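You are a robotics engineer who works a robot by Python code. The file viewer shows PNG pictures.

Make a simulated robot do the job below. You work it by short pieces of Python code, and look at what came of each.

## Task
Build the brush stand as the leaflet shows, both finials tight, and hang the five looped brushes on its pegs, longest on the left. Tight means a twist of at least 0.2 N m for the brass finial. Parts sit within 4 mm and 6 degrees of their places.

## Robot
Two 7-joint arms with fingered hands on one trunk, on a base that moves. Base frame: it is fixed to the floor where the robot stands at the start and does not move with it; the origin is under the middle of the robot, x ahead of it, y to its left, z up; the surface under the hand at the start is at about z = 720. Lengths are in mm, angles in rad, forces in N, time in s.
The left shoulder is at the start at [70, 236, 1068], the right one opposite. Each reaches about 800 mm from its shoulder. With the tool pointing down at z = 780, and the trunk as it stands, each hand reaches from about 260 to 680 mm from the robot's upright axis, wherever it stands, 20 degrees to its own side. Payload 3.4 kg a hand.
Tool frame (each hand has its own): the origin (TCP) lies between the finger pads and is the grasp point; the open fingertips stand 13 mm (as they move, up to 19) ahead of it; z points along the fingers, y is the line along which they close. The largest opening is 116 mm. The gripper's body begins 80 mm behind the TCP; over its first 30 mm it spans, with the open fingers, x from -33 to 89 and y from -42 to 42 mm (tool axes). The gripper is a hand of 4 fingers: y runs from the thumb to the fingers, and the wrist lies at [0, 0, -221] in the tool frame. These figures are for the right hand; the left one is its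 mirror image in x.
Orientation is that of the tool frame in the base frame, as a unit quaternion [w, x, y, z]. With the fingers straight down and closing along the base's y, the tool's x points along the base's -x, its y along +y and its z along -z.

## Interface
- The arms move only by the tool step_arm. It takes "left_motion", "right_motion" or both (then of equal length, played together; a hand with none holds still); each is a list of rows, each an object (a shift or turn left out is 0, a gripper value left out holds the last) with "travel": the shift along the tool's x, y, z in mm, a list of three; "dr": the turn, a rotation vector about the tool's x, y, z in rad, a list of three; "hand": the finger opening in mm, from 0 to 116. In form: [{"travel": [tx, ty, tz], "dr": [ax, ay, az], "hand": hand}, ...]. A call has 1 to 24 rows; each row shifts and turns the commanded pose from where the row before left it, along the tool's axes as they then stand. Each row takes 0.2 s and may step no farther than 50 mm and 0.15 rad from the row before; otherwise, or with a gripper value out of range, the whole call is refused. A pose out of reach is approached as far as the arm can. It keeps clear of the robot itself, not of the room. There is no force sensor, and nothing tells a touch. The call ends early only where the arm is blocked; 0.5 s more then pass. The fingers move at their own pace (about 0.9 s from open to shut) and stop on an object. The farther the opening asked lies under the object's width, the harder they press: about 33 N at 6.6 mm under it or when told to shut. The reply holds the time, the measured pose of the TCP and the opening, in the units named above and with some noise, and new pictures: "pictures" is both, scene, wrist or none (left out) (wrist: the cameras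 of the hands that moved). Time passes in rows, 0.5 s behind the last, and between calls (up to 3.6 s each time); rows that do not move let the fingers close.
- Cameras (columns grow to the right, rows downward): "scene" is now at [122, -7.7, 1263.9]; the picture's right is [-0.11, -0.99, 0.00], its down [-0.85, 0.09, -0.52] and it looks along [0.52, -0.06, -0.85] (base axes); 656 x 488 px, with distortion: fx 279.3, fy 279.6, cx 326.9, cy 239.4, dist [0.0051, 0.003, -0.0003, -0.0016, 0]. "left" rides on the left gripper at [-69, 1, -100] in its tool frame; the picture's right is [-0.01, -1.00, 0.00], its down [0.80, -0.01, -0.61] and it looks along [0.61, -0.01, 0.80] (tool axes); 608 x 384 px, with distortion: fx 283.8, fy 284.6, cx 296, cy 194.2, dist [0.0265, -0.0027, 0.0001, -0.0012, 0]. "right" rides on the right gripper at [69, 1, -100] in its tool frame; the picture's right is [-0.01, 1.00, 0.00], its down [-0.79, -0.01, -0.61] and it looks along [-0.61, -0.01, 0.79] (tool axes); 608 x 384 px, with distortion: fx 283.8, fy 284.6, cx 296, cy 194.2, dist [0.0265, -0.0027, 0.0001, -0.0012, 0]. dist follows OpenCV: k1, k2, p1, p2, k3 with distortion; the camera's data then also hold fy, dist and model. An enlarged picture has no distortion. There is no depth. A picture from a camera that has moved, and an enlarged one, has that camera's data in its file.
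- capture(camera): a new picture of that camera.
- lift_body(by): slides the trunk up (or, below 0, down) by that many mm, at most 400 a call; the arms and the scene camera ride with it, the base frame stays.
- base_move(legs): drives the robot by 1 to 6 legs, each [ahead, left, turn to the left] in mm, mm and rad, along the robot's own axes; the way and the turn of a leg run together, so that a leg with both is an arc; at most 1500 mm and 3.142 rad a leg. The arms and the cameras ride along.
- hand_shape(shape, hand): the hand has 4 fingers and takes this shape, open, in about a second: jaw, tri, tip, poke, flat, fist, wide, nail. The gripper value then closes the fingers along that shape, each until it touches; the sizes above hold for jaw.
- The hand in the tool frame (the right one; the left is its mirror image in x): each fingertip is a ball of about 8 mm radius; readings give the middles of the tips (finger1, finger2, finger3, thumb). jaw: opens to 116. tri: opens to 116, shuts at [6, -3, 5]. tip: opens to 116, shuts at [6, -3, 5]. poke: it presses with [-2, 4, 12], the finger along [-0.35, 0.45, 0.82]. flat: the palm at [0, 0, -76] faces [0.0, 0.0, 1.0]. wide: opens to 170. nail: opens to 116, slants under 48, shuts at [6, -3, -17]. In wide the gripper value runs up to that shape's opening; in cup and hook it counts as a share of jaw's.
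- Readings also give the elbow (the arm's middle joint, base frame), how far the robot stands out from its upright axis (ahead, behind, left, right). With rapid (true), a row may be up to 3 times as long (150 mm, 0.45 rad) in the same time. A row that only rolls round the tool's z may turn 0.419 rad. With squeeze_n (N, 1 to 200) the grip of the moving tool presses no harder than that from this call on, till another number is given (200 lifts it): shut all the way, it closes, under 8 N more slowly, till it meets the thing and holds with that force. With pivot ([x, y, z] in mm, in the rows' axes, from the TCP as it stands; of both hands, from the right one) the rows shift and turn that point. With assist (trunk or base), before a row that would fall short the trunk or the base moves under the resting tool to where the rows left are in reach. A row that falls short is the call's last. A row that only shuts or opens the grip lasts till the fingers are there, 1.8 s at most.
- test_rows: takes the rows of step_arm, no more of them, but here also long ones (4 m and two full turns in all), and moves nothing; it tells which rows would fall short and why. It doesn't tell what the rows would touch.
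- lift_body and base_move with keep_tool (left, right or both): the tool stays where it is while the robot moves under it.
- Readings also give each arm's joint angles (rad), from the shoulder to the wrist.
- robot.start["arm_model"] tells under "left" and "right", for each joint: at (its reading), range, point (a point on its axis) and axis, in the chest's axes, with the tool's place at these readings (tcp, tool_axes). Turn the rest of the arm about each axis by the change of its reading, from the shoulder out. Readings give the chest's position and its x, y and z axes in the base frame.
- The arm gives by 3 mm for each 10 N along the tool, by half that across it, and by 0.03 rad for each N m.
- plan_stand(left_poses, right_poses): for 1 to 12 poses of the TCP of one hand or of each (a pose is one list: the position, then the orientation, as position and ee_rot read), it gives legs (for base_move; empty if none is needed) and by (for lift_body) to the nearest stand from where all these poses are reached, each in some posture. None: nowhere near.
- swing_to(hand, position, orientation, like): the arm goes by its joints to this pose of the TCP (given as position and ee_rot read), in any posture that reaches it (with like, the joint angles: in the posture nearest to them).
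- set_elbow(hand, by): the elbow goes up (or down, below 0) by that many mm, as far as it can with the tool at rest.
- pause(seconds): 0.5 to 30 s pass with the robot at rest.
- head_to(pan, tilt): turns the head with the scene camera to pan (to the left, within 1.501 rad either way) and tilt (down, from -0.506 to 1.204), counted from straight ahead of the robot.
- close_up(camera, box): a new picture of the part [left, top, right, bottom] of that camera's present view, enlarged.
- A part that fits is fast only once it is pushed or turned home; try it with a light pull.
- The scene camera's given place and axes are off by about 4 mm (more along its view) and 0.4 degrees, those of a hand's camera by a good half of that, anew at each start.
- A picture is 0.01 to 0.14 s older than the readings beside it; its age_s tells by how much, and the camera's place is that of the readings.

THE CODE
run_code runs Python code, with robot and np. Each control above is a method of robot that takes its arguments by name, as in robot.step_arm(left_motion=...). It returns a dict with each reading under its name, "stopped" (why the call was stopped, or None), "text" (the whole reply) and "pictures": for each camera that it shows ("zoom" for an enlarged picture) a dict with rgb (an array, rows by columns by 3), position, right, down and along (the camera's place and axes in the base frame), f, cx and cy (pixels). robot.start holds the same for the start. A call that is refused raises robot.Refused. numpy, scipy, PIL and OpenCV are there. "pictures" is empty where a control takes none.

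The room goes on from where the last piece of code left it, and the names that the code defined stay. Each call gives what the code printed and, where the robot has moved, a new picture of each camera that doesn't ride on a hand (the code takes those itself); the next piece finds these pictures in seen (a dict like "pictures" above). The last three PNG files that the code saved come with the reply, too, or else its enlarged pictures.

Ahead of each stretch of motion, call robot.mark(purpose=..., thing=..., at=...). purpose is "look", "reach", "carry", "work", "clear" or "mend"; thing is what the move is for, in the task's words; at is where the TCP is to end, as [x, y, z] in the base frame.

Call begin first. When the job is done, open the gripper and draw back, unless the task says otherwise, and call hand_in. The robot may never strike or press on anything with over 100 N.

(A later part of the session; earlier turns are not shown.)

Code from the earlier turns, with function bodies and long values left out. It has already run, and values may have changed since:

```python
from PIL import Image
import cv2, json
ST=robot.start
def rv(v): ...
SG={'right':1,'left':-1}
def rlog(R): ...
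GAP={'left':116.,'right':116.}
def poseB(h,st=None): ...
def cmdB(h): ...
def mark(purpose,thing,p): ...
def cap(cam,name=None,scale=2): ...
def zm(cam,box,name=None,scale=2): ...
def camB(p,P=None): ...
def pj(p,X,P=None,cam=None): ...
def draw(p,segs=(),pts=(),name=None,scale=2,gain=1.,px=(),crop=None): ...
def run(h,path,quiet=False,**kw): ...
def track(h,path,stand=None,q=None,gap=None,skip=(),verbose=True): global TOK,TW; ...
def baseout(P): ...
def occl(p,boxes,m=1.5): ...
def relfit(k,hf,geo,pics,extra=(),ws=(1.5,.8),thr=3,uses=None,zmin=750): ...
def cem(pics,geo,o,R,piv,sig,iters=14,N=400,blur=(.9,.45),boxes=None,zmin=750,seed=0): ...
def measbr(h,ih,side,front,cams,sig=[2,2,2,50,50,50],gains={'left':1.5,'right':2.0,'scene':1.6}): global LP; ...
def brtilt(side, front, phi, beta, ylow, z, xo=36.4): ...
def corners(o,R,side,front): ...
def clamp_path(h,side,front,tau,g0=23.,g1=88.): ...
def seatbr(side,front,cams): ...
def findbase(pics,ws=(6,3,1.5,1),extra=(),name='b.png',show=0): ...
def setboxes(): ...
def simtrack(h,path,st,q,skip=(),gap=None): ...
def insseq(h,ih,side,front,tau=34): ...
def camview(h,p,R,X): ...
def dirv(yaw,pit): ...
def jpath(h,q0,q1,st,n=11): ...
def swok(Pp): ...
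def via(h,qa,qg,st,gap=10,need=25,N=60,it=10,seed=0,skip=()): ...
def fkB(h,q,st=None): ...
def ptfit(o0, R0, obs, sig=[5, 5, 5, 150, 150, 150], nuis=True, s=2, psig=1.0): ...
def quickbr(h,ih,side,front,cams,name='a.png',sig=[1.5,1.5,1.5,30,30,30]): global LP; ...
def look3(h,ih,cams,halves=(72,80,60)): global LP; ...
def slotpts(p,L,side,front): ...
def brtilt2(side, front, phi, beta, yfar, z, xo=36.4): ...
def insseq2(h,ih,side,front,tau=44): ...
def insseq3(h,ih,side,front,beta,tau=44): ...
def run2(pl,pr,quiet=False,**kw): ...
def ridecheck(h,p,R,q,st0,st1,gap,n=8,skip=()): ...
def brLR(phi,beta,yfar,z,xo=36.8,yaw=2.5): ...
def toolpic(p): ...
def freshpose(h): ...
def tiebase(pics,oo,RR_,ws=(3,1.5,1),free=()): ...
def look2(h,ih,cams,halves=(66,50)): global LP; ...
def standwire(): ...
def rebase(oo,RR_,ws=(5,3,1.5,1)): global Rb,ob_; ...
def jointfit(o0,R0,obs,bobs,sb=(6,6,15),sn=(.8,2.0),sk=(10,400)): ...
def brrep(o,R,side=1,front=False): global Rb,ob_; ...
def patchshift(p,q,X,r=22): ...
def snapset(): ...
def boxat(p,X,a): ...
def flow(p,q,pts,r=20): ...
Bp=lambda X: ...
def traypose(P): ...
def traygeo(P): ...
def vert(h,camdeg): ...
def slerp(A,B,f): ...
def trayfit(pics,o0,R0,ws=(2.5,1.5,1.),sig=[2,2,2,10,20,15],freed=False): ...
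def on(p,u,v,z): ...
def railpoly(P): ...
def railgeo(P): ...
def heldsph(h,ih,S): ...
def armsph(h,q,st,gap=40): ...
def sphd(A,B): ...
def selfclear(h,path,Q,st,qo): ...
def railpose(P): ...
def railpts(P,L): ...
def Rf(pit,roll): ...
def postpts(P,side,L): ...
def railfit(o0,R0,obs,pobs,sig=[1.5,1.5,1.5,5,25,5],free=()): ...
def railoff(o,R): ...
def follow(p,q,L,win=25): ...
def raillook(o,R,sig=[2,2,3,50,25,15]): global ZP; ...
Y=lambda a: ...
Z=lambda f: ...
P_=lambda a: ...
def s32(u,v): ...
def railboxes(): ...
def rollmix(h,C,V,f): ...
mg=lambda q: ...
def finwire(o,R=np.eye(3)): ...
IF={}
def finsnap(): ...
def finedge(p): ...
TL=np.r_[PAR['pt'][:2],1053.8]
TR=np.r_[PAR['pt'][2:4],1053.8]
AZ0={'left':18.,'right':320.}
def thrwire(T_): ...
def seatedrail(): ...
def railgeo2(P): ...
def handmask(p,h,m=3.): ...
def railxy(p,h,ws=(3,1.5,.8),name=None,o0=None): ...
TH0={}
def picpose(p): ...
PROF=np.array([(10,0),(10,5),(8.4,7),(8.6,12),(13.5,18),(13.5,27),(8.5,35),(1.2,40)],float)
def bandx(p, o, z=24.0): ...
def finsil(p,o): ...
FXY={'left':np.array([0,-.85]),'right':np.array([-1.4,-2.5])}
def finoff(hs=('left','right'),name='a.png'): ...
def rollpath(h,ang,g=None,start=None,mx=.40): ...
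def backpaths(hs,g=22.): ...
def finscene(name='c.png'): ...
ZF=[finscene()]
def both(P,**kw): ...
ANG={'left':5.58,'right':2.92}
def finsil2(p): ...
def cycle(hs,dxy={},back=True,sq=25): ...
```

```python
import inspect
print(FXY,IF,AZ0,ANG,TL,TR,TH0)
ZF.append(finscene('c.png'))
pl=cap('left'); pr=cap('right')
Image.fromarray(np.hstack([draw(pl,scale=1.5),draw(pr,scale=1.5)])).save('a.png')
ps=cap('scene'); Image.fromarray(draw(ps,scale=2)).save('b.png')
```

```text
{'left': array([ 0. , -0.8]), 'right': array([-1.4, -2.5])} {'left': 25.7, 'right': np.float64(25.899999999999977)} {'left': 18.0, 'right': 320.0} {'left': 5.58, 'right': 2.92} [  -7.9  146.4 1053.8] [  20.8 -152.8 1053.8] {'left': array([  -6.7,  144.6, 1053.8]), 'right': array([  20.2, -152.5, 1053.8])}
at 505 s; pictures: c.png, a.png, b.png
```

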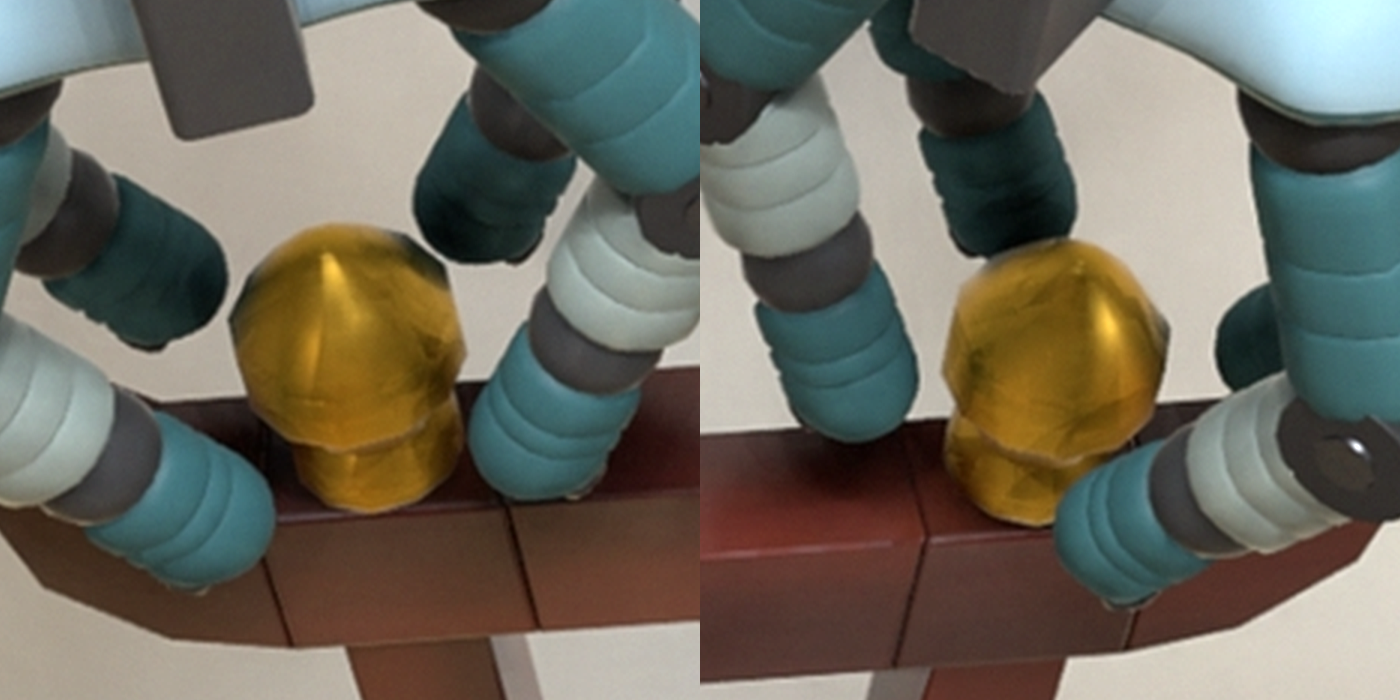

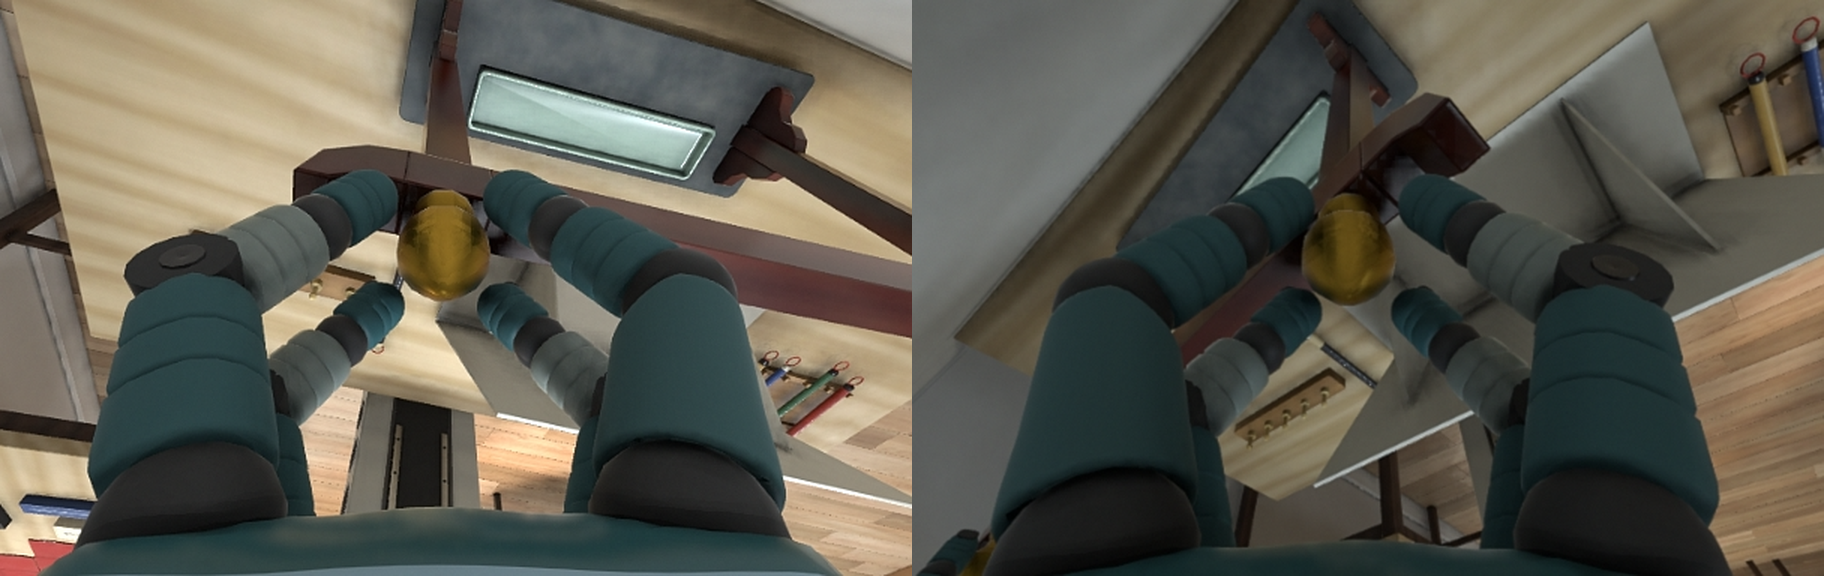

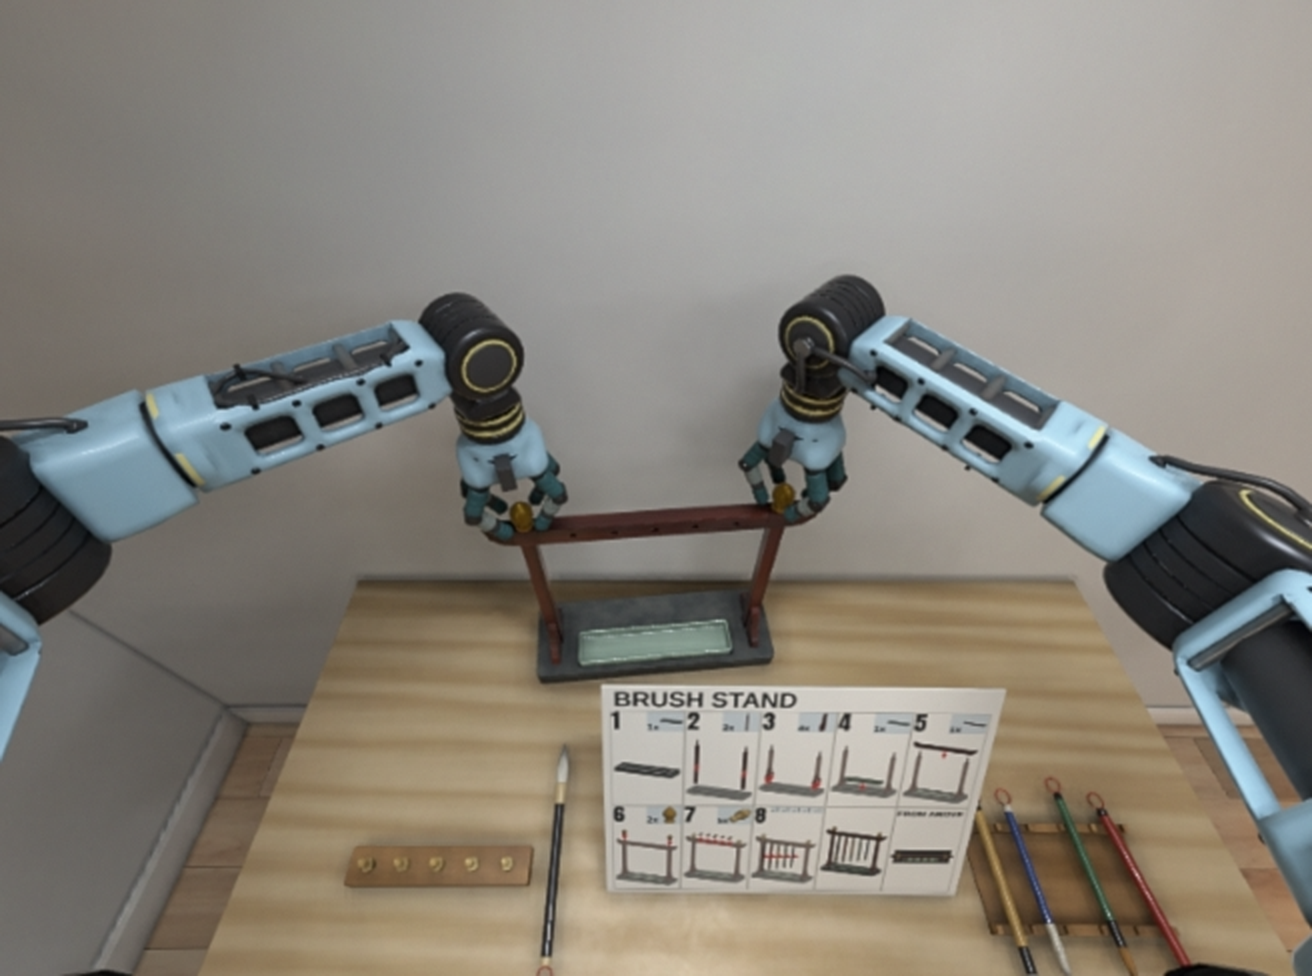

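```python
r=robot.capture(camera='left'); print(r['text']); print([k for k in r])
print({k:ST[k] for k in ST if k not in ('text','pictures')})
```

```text
taken
['stopped', 'text', 'taken', 'pictures']
{'stopped': None, 'time': 504.7, 'left_position': [677.5, 129.4, 1068.0], 'left_ee_rot': [-0.002, -0.216, 0.976, -0.001], 'left_finger_gap': 23.2, 'left_shape': 'jaw', 'left_fingertips': [[-18.4, 18.5, 3.8], [18.9, 18.6, 5.2], [18.4, -19.9, 4.6], [-18.8, -18.4, 5.0]], 'left_joint angles': [1.403, 0.623, -1.525, 1.539, 1.438, -1.511, 2.796], 'left_elbow': [443.6, 326.7, 1311.5], 'right_position': [739.8, -165.7, 1072.4], 'right_ee_rot': [0.003, 0.959, -0.284, 0.001], 'right_finger_gap': 20.7, 'right_shape': 'jaw', 'right_fingertips': [[19.3, 19.5, 5.4], [-18.6, 19.0, 5.4], [-19.0, -18.9, 5.5], [17.8, -18.8, 4.5]], 'right_joint angles': [1.199, 0.52, -1.199, 1.401, -1.927, 1.688, -0.068], 'right_elbow': [534.2, -391.7, 1267.8], "right joints allow a turn about the tool's z of": [3.316, -2.967], 'trunk travel left (down, up)': [-859.0, 81.0], 'robot x, y, heading': [185.0, -84.4, 0.123], 'stands out': [621.0, 263.0, 439.0, 424.0], 'chest position': [188.6, -82.8, 1351.4], 'chest axes': [[0.9921, 0.1254, -0.0034], [-0.1254, 0.9921, -0.0001], [0.0034, 0.0005, 1.0]], 'head pan, tilt': [0.0, 0.85]}
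at 505 s; pictures: none, as the robot has not moved
```

```python
def avgerr(h,n=30):
    c,C=cmdB(h); E=[]
    for _ in range(n):
        t,T=freshpose(h); E.append(np.r_[t-c,1000*rlog(C.T@T)])
    E=np.array(E); return E.mean(0),E.std(0)
import time; t0=time.time()
for h in ('left','right'):
    m,s=avgerr(h); print(h,m.round(2),s.round(2))
print(time.time()-t0)
print(PROF)
```

```text
left [2.2 0.7 1.7 3.2 6.6 6.6] [0. 0. 0. 0. 0. 0.]
right [-1.1 -1.9 -2.4 -5.9  7.5  2.6] [0. 0. 0. 0. 0. 0.]
19.564802408218384
[[10.   0. ]
 [10.   5. ]
 [ 8.4  7. ]
 [ 8.6 12. ]
 [13.5 18. ]
 [13.5 27. ]
 [ 8.5 35. ]
 [ 1.2 40. ]]
at 505 s; pictures: none, as the robot has not moved
```

```python
def finsilw(p,o):
    # silhouette of the turned finial (upright, foot at o) as seen from picture p
    camB(p); zz=np.linspace(0,40,81); rr=np.interp(zz,PROF[:,1],PROF[:,0])*.985; a=np.linspace(0,2*np.pi,48,endpoint=False)
    M=np.zeros(p['rgb'].shape[:2],np.uint8); M=cv2.resize(M,None,fx=4,fy=4)
    for r,z in zip(rr,zz):
        u=np.array([pj(p,o+[r*np.cos(t),r*np.sin(t),z]) for t in a]).reshape(-1,2); cv2.fillConvexPoly(M,np.round((u+.5)*4-.5).astype(np.int32),1)
    c=max(cv2.findContours(M,cv2.RETR_EXTERNAL,cv2.CHAIN_APPROX_NONE)[0],key=len)[:,0]; return (c[::24]+.5)/4-.5
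ims=[]
for h in ('left','right'):
    p=zm(h,[206,110,386,224]); t,T=picpose(p); foot=t+T@np.r_[FXY[h],t[2]-1041.7]; print(h,t,foot,poseB(h)[0],cmdB(h)[0])
    ims.append(draw(p,px=finsilw(p,foot),scale=1.6,gain=1.6))
Image.fromarray(np.hstack(ims)).save('a.png')
```

```text
left [  -6.5  146.4 1071. ] [  -6.4  145.4 1041.7] [  -7.2  147.3 1068. ] [  -8.8  145.7 1069.3]
right [  17.  -155.3 1070.4] [  17.6 -152.8 1041.7] [  17.9 -153.2 1072.4] [  18.  -153.5 1072.8]
at 505 s; pictures: a.png
```

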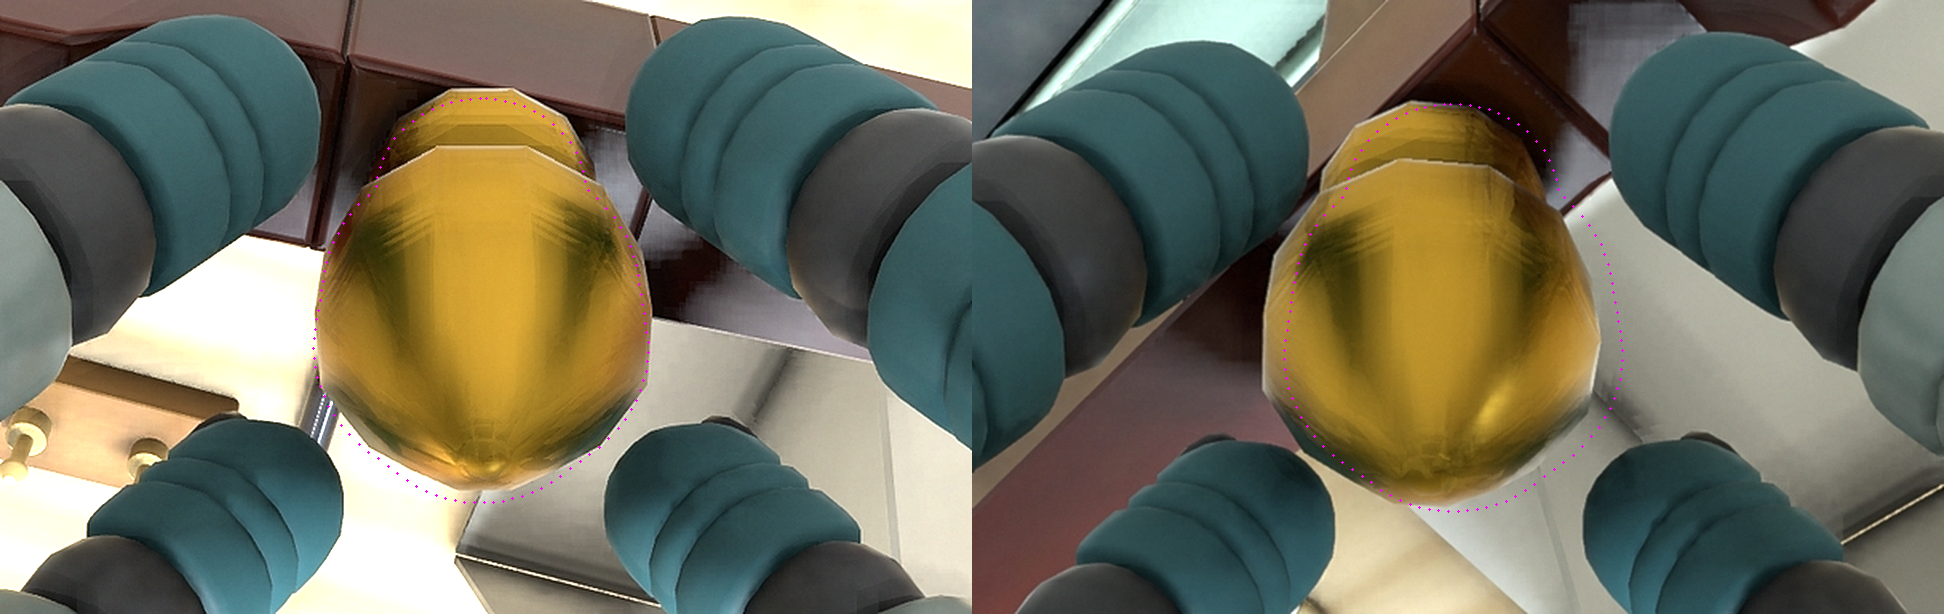

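```python
P={}; AX={}
for h,dy in (('left',0.),('right',-1.7)):
    c,C=cmdB(h); ax=c+C@[0,dy,0]; ax[2]={'left':1064.,'right':1065.5}[h]; AX[h]=ax
    t=ax-C@[19*SG[h],0,5]; P[h]=[[c+.08*(t-c),C,44.],[c+.35*(t-c),C,44.],[c+.8*(t-c),C,44.],[t,C,44.]]
    print(h,c,t); track(h,P[h],skip=('rail0','rail1','rail2','rail3','rail4','rail5'))
mark('reach','brass finials',P['left'][-1][0])
both(P)
def finlook(name='a.png',hs=('left','right')):
    ims=[]; out={}
    for h in hs:
        p=zm(h,[196,70,396,196]); t,T=picpose(p); foot=t+T@np.r_[FXY[h]+[19*SG[h],0],t[2]-1041.7]; out[h]=p
        ims.append(draw(p,px=finsilw(p,foot),scale=1.6,gain=1.5))
    Image.fromarray(np.hstack(ims)).save(name); return out
F0=finlook()
```

```text
left [  -8.8  145.7 1069.3] [ -26.8  139.8 1069. ]
  track 4 rows; ik fails [] end q [1.4, 0.64, -1.53, 1.62, 1.43, -1.51, 2.86] {'wall': (31, 'hand', 0), 'postL': (13, 'hand', 1)}
right [  18.  -153.5 1072.8] [   4.6 -139.9 1070.5]
  track 4 rows; ik fails [] end q [1.18, 0.52, -1.2, 1.45, -1.93, 1.69, -0.02] {'wall': (18, 'hand', 0), 'postR': (11, 'hand', 2)}
left t 506.0 at [ -26.   141.1 1067.6] err [ 0.8  1.3 -1.4] rot err mrad [-2.4  3.8 -3.5] gap 44.0 q [1.39, 0.65, -1.52, 1.63, 1.43, -1.51, 2.86] elb [-221.  377. 1310.] chest z 1351.4
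right t 506.0 at [   3.4 -139.3 1068.2] err [-1.2  0.6 -2.3] rot err mrad [-6.3  0.6 -2.6] gap 42.2 q [1.18, 0.52, -1.21, 1.47, -1.93, 1.69, -0.0] elb [-219. -352. 1264.] chest z 1351.4
at 506 s; pictures: scene, a.png
```

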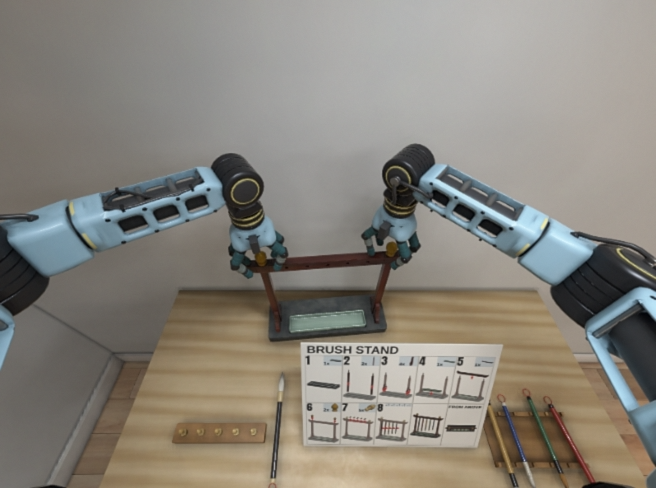

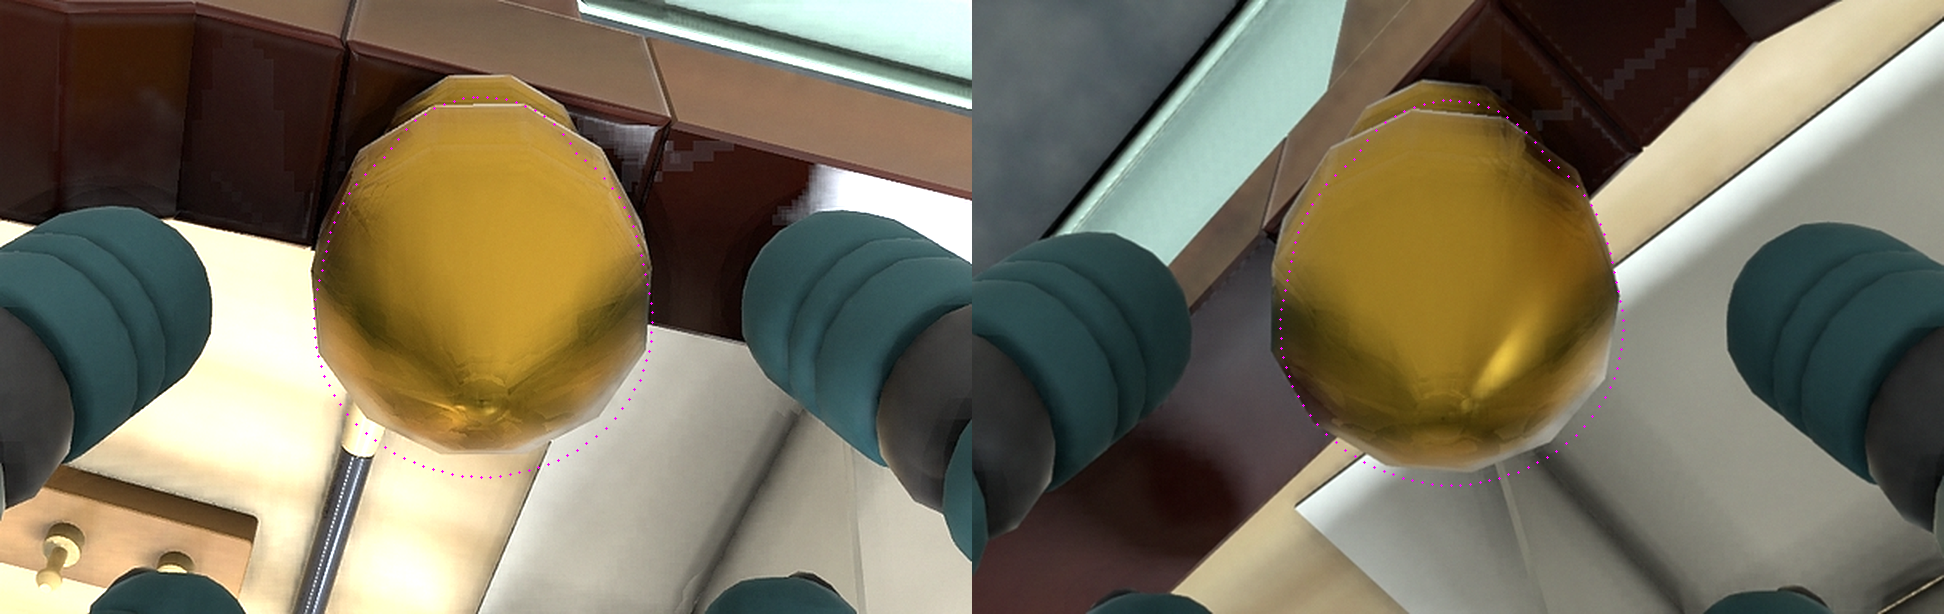

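```python
P={}
for h,dx in (('left',1.0),('right',1.5)):
    c,C=cmdB(h); c=c+C@[SG[h]*dx,0,0]; P[h]=[[c,C,30.],[c,C,0.]]
mark('work','brass finials',P['left'][-1][0])
both(P,squeeze_n=28)
for h in P: print(h,ST[h+'_fingertips'])
F1=finlook(); S1=finscene('c.png')
```

```text
left t 507.5 at [ -24.4  141.  1067.1] err [ 1.5  0.9 -1.9] rot err mrad [-2.4  3.8 -3.5] gap 17.2 q [1.39, 0.65, -1.52, 1.62, 1.43, -1.51, 2.86] elb [-223.  374. 1310.] chest z 1351.4
right t 507.5 at [   5.6 -140.3 1068.9] err [-0.2  0.6 -1.6] rot err mrad [-6.3  0.6 -2.6] gap 13.2 q [1.18, 0.52, -1.21, 1.46, -1.93, 1.69, -0.01] elb [-219. -352. 1264.] chest z 1351.4
left [[-18.8, 20.9, 4.6], [19.2, 10.2, 5.1], [19.4, -10.7, 5.2], [-19.6, -21.0, 5.0]]
right [[18.8, 21.1, 4.9], [-19.0, 10.1, 6.2], [-19.5, -7.3, 5.4], [18.3, -18.3, 5.2]]
at 507 s; pictures: scene, a.png, c.png
```

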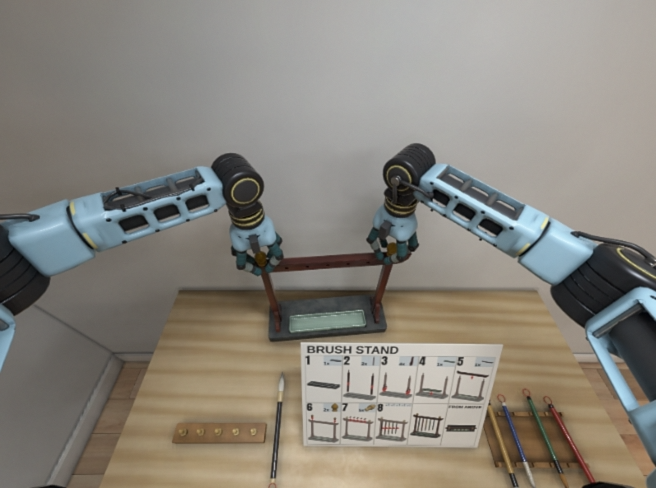

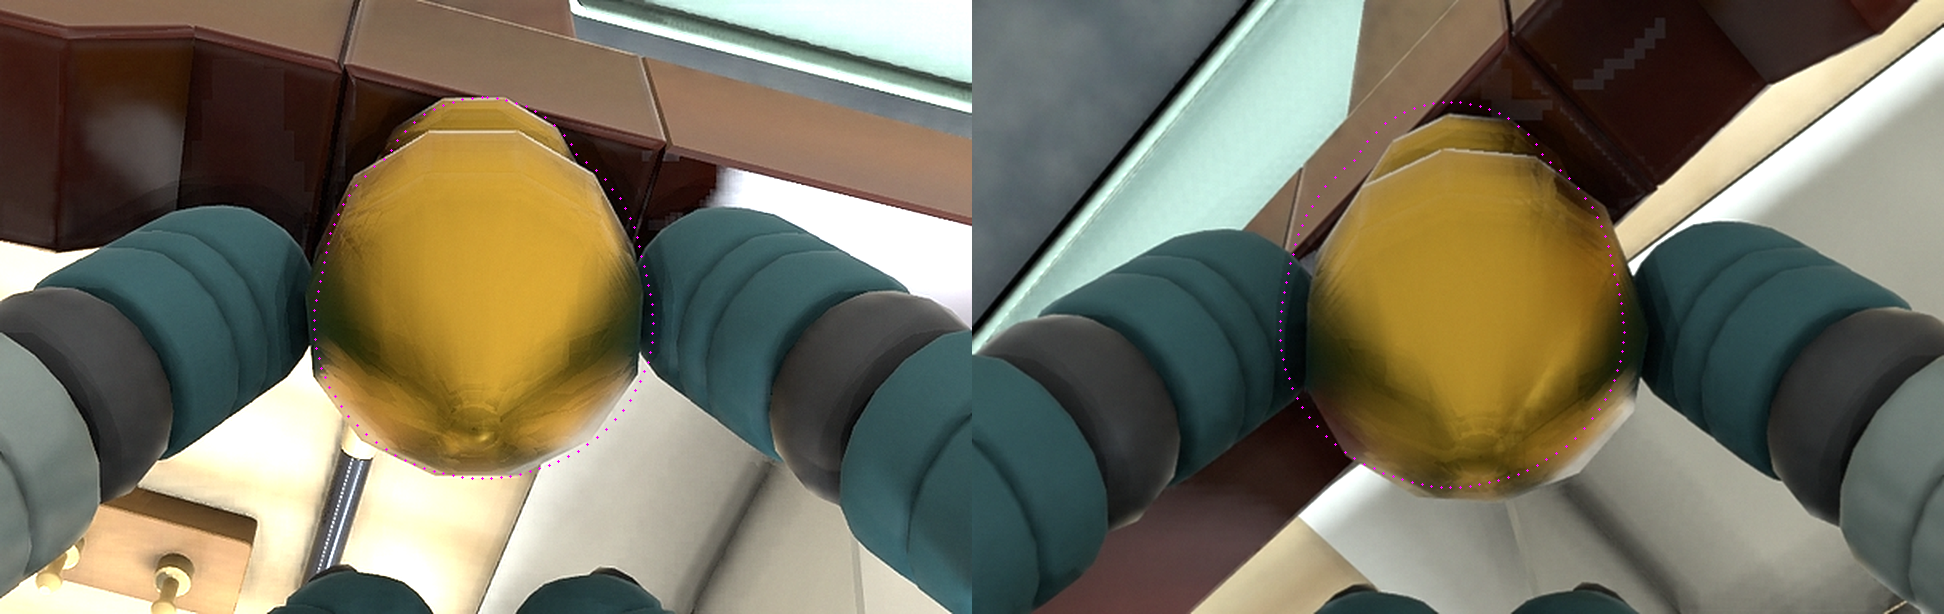

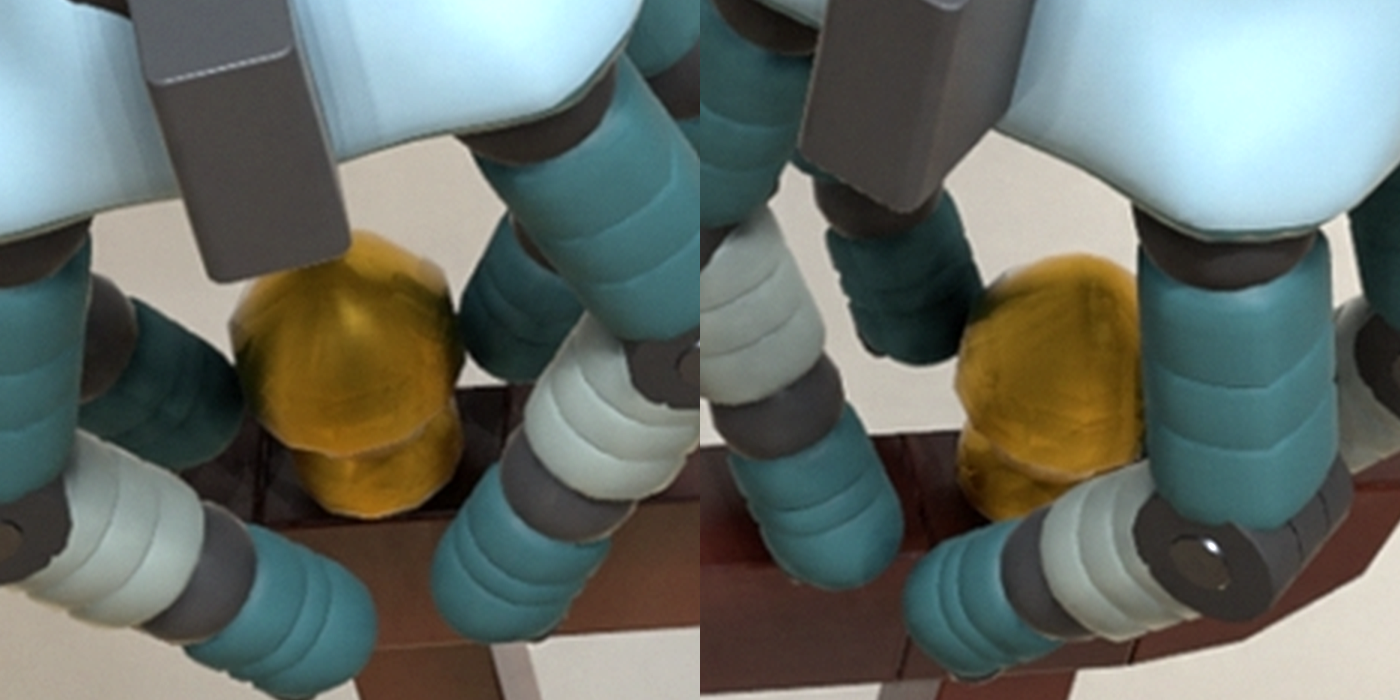

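```python
def pivpath(h,ang,piv,mx=.12,dz=0.):
    c,C=cmdB(h); ax=c+C@piv; n=int(np.ceil(abs(ang)/mx))+1; w=np.ones(n); w[0]=w[-1]=.5; a=np.cumsum(w)/w.sum()
    return [[ax-C@rv([0,0,x*ang])@piv+[0,0,dz*x],C@rv([0,0,x*ang]),GAP[h]] for x in a]
PIV={'left':np.array([-19.,0,0]),'right':np.array([18.5,1.,0])}
def cmp(h,A,B,name='a.png'):
    Image.fromarray(np.hstack([draw(p,scale=1.6,gain=1.5) for p in (A,B)])).save(name)
def zf(h): return zm(h,[196,70,396,196])
def twist(h):
    c,C=cmdB(h); return (1000*rlog(C.T@poseB(h)[1])[2]).round(1),(1000*rlog(C.T@freshpose(h)[1])[2]).round(1)
h='left'; print(twist(h)); A=F1[h]
run(h,pivpath(h,.35,PIV[h])); print(twist(h),ST[h+'_fingertips']); B=zf(h); cmp(h,A,B); S2=finscene('c.png')
```

```text
(np.float64(3.5), np.float64(6.6))
left t 508.7 at [ -24.8  147.9 1066.6] err [ 2.   1.2 -2.4] rot err mrad [ 2.  -0.2  1. ] gap 14.3 q [1.39, 0.67, -1.52, 1.64, 1.42, -1.51, 2.5] elb [-225.  381. 1311.] chest z 1351.4
(np.float64(-1.0), np.float64(2.0)) [[-19.6, 18.2, 4.2], [18.9, 4.7, 3.4], [18.9, -4.8, 3.4], [-19.0, -16.8, 3.7]]
at 509 s; pictures: scene, a.png, c.png
```

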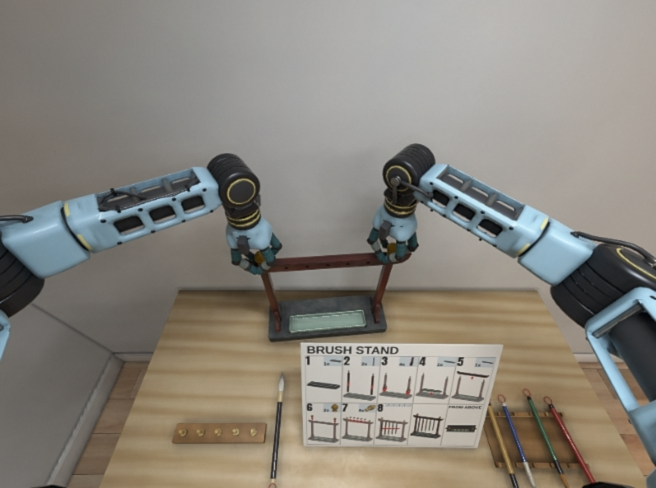

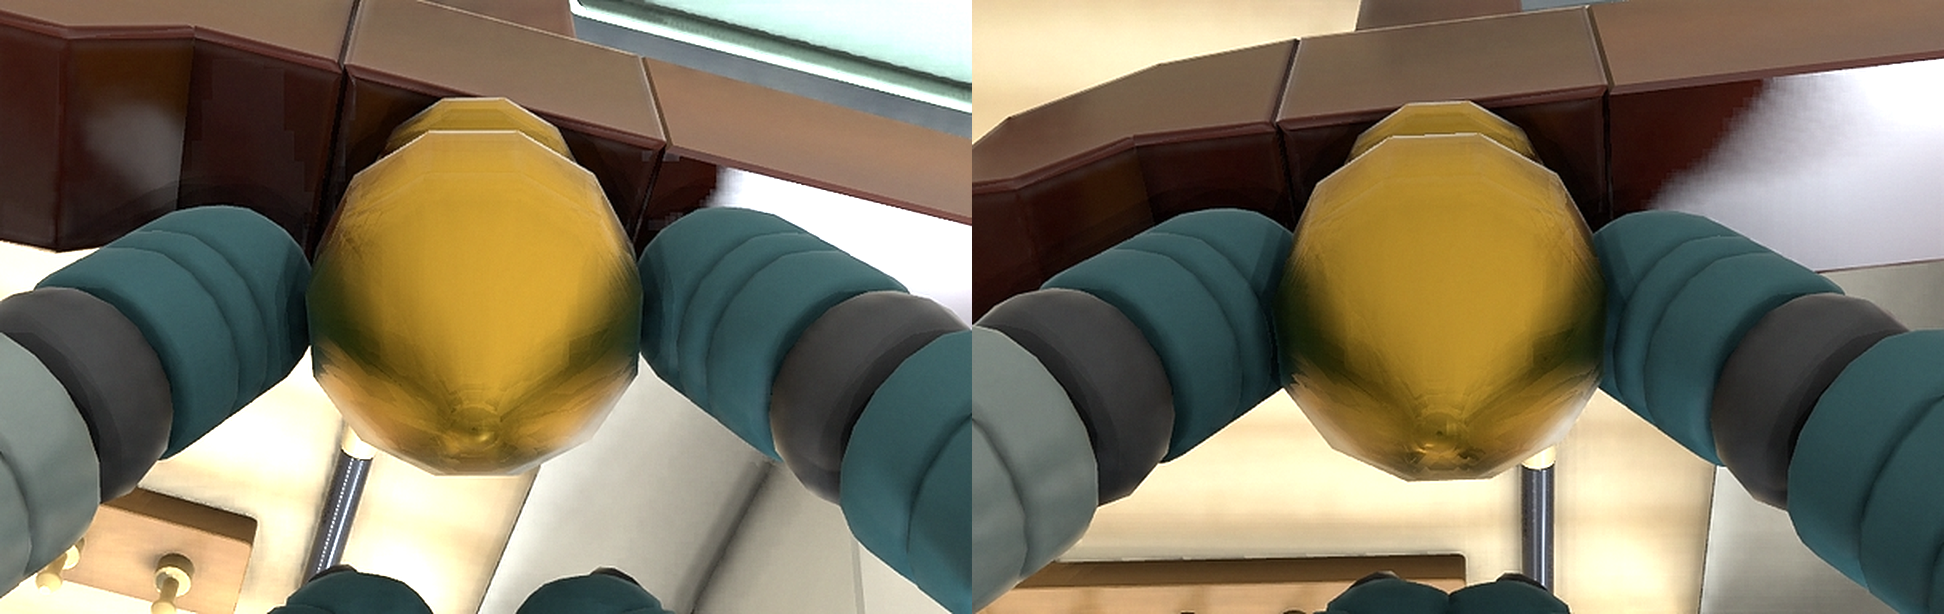

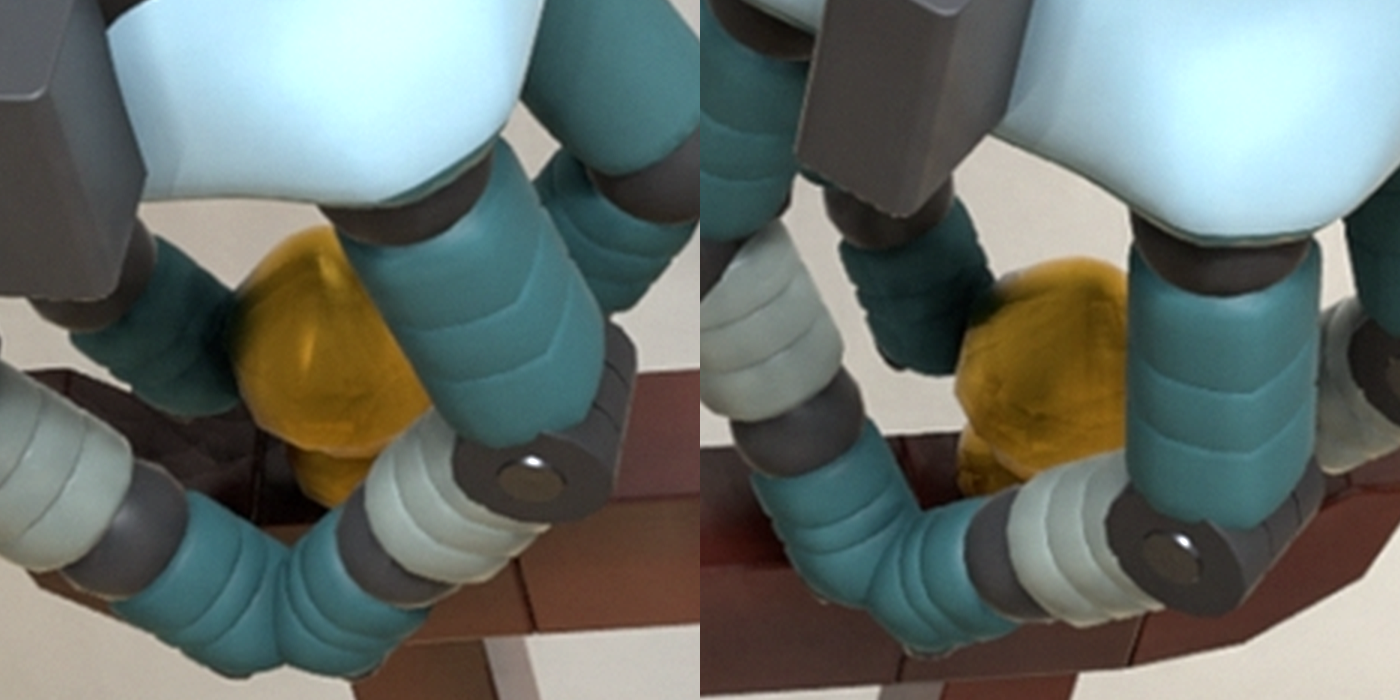

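```python
h='left'; A=B
run(h,pivpath(h,.45,PIV[h])); print(twist(h),ST[h+'_fingertips']); B=zf(h); cmp(h,A,B); S2=finscene('c.png')
```

```text
left t 510.3 at [ -22.5  156.8 1068.1] err [ 2.1  1.9 -0.9] rot err mrad [ 1.2  3.8 -5.2] gap 14.4 q [1.41, 0.68, -1.55, 1.63, 1.44, -1.5, 2.03] elb [-227.  386. 1315.] chest z 1351.9
(np.float64(5.2), np.float64(6.5)) [[-19.6, 18.2, 4.2], [18.9, 4.7, 3.4], [18.9, -4.8, 3.4], [-19.0, -16.8, 3.7]]
at 510 s; pictures: scene, a.png, c.png
```

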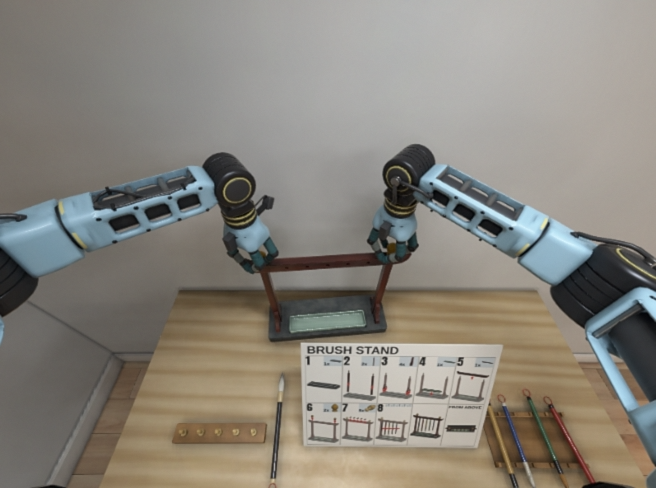

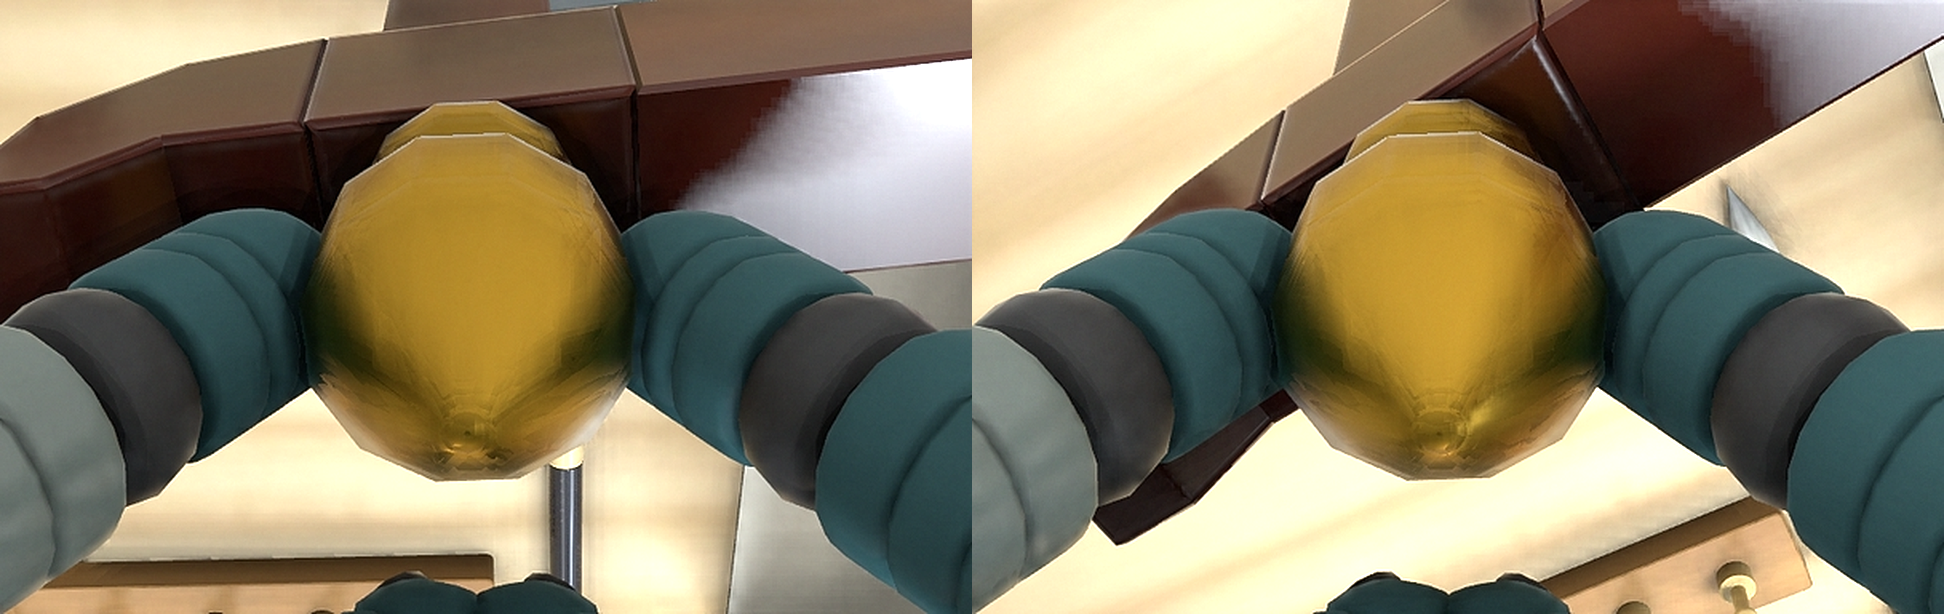

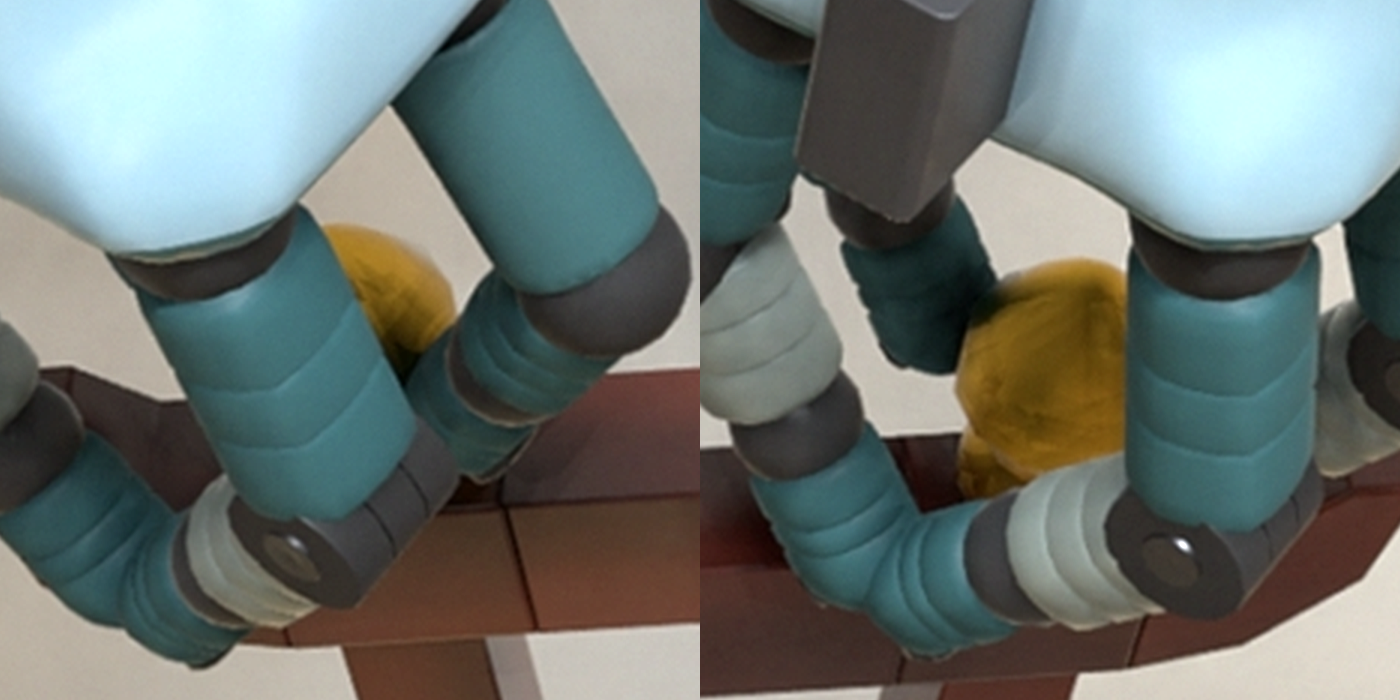

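```python
LAST={'left':B,'right':zf('right')}; TOT={'left':.8,'right':0.}
def turn(A,mx=.14):
    n=max(int(np.ceil(abs(a)/mx)) for a in A.values()); P={h:pivpath(h,a,PIV[h],mx=abs(a)/n*1.0001) for h,a in A.items()}
    for h in P:
        track(h,P[h],skip=('rail0','rail1','rail2','rail3','rail4','rail5','postL','postR'),verbose=False,gap=27); assert TOK and TW>5,(h,TOK,TW)
    both(P); rows=[]
    for h in A:
        TOT[h]+=A[h]; B=zf(h); print(h,'total',round(TOT[h],2),'twist',twist(h),ST[h+'_fingertips']); rows.append(np.hstack([draw(p,scale=1.5,gain=1.5,crop=[130,40,780,520]) for p in (LAST[h],B)])); LAST[h]=B
    Image.fromarray(np.vstack(rows)).save('a.png')
print(twist('right')); turn({'left':.7,'right':.7})
```

```text
(np.float64(0.7), np.float64(2.8))
left t 512.0 at [ -14.2  165.3 1066.7] err [ 0.7  1.6 -2.3] rot err mrad [ 3.5 -5.2  2.1] gap 14.4 q [1.42, 0.69, -1.57, 1.6, 1.45, -1.48, 1.3] elb [-225.  388. 1320.] chest z 1352.7
right t 512.0 at [  16.6 -133.8 1067.2] err [-0.5  1.4 -3.3] rot err mrad [1.2 7.1 0.6] gap 13.0 q [1.14, 0.45, -1.13, 1.38, -1.99, 1.72, 0.63] elb [-215. -334. 1260.] chest z 1352.7
left total 1.5 twist (np.float64(-2.1), np.float64(-1.7)) [[-19.6, 18.2, 4.2], [18.9, 4.7, 3.4], [18.9, -4.8, 3.4], [-17.7, -17.4, 4.2]]
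right total 0.7 twist (np.float64(-0.6), np.float64(-0.2)) [[18.9, 18.7, 3.7], [-19.2, 4.7, 4.8], [-18.9, -3.8, 4.1], [19.8, -16.0, 3.9]]
at 512 s; pictures: scene, a.png
```

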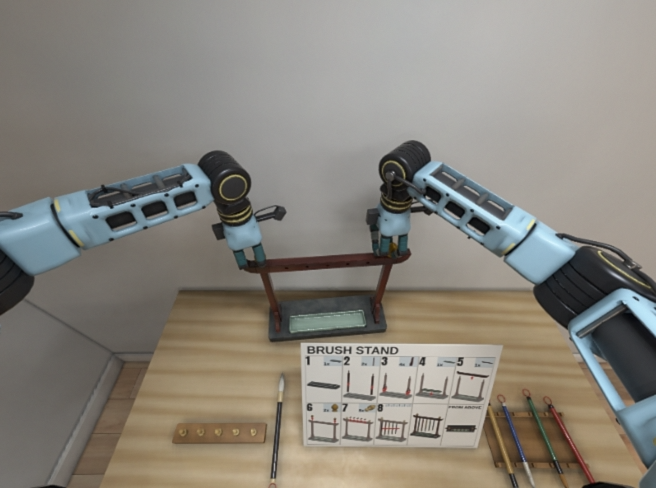

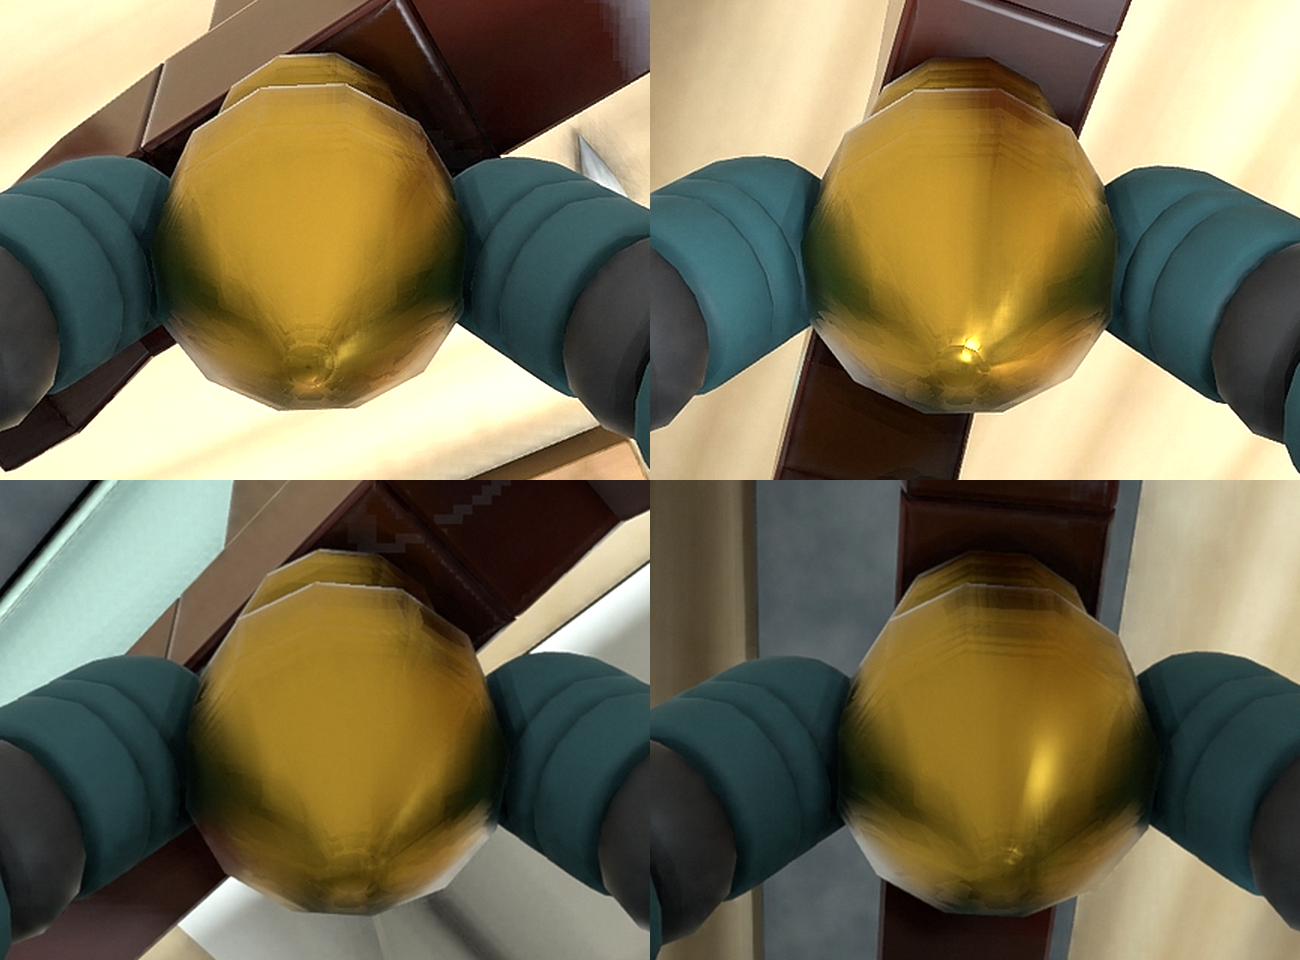

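```python
turn({'left':.8,'right':.8})
```

```text
left t 514.7 at [   1.7  164.6 1068.4] err [ 1.9  1.2 -0.6] rot err mrad [ 3.7 -2.5  3.6] gap 14.3 q [1.45, 0.65, -1.59, 1.52, 1.47, -1.48, 0.46] elb [-222.  379. 1319.] chest z 1351.9
right t 514.7 at [  31.7 -138.  1068.6] err [ 0.7  1.2 -1.9] rot err mrad [-0.6  6.3  3.9] gap 12.9 q [1.12, 0.41, -1.06, 1.31, -2.06, 1.75, 1.37] elb [-212. -321. 1252.] chest z 1351.9
left total 2.3 twist (np.float64(-3.6), np.float64(-0.6)) [[-19.6, 18.2, 4.2], [18.9, 4.7, 3.4], [18.9, -4.8, 3.4], [-18.8, -17.8, 3.6]]
right total 1.5 twist (np.float64(-3.9), np.float64(-0.6)) [[18.9, 18.7, 3.7], [-19.2, 4.7, 4.8], [-18.9, -3.8, 4.1], [19.8, -16.0, 3.9]]
at 515 s; pictures: scene, a.png
```

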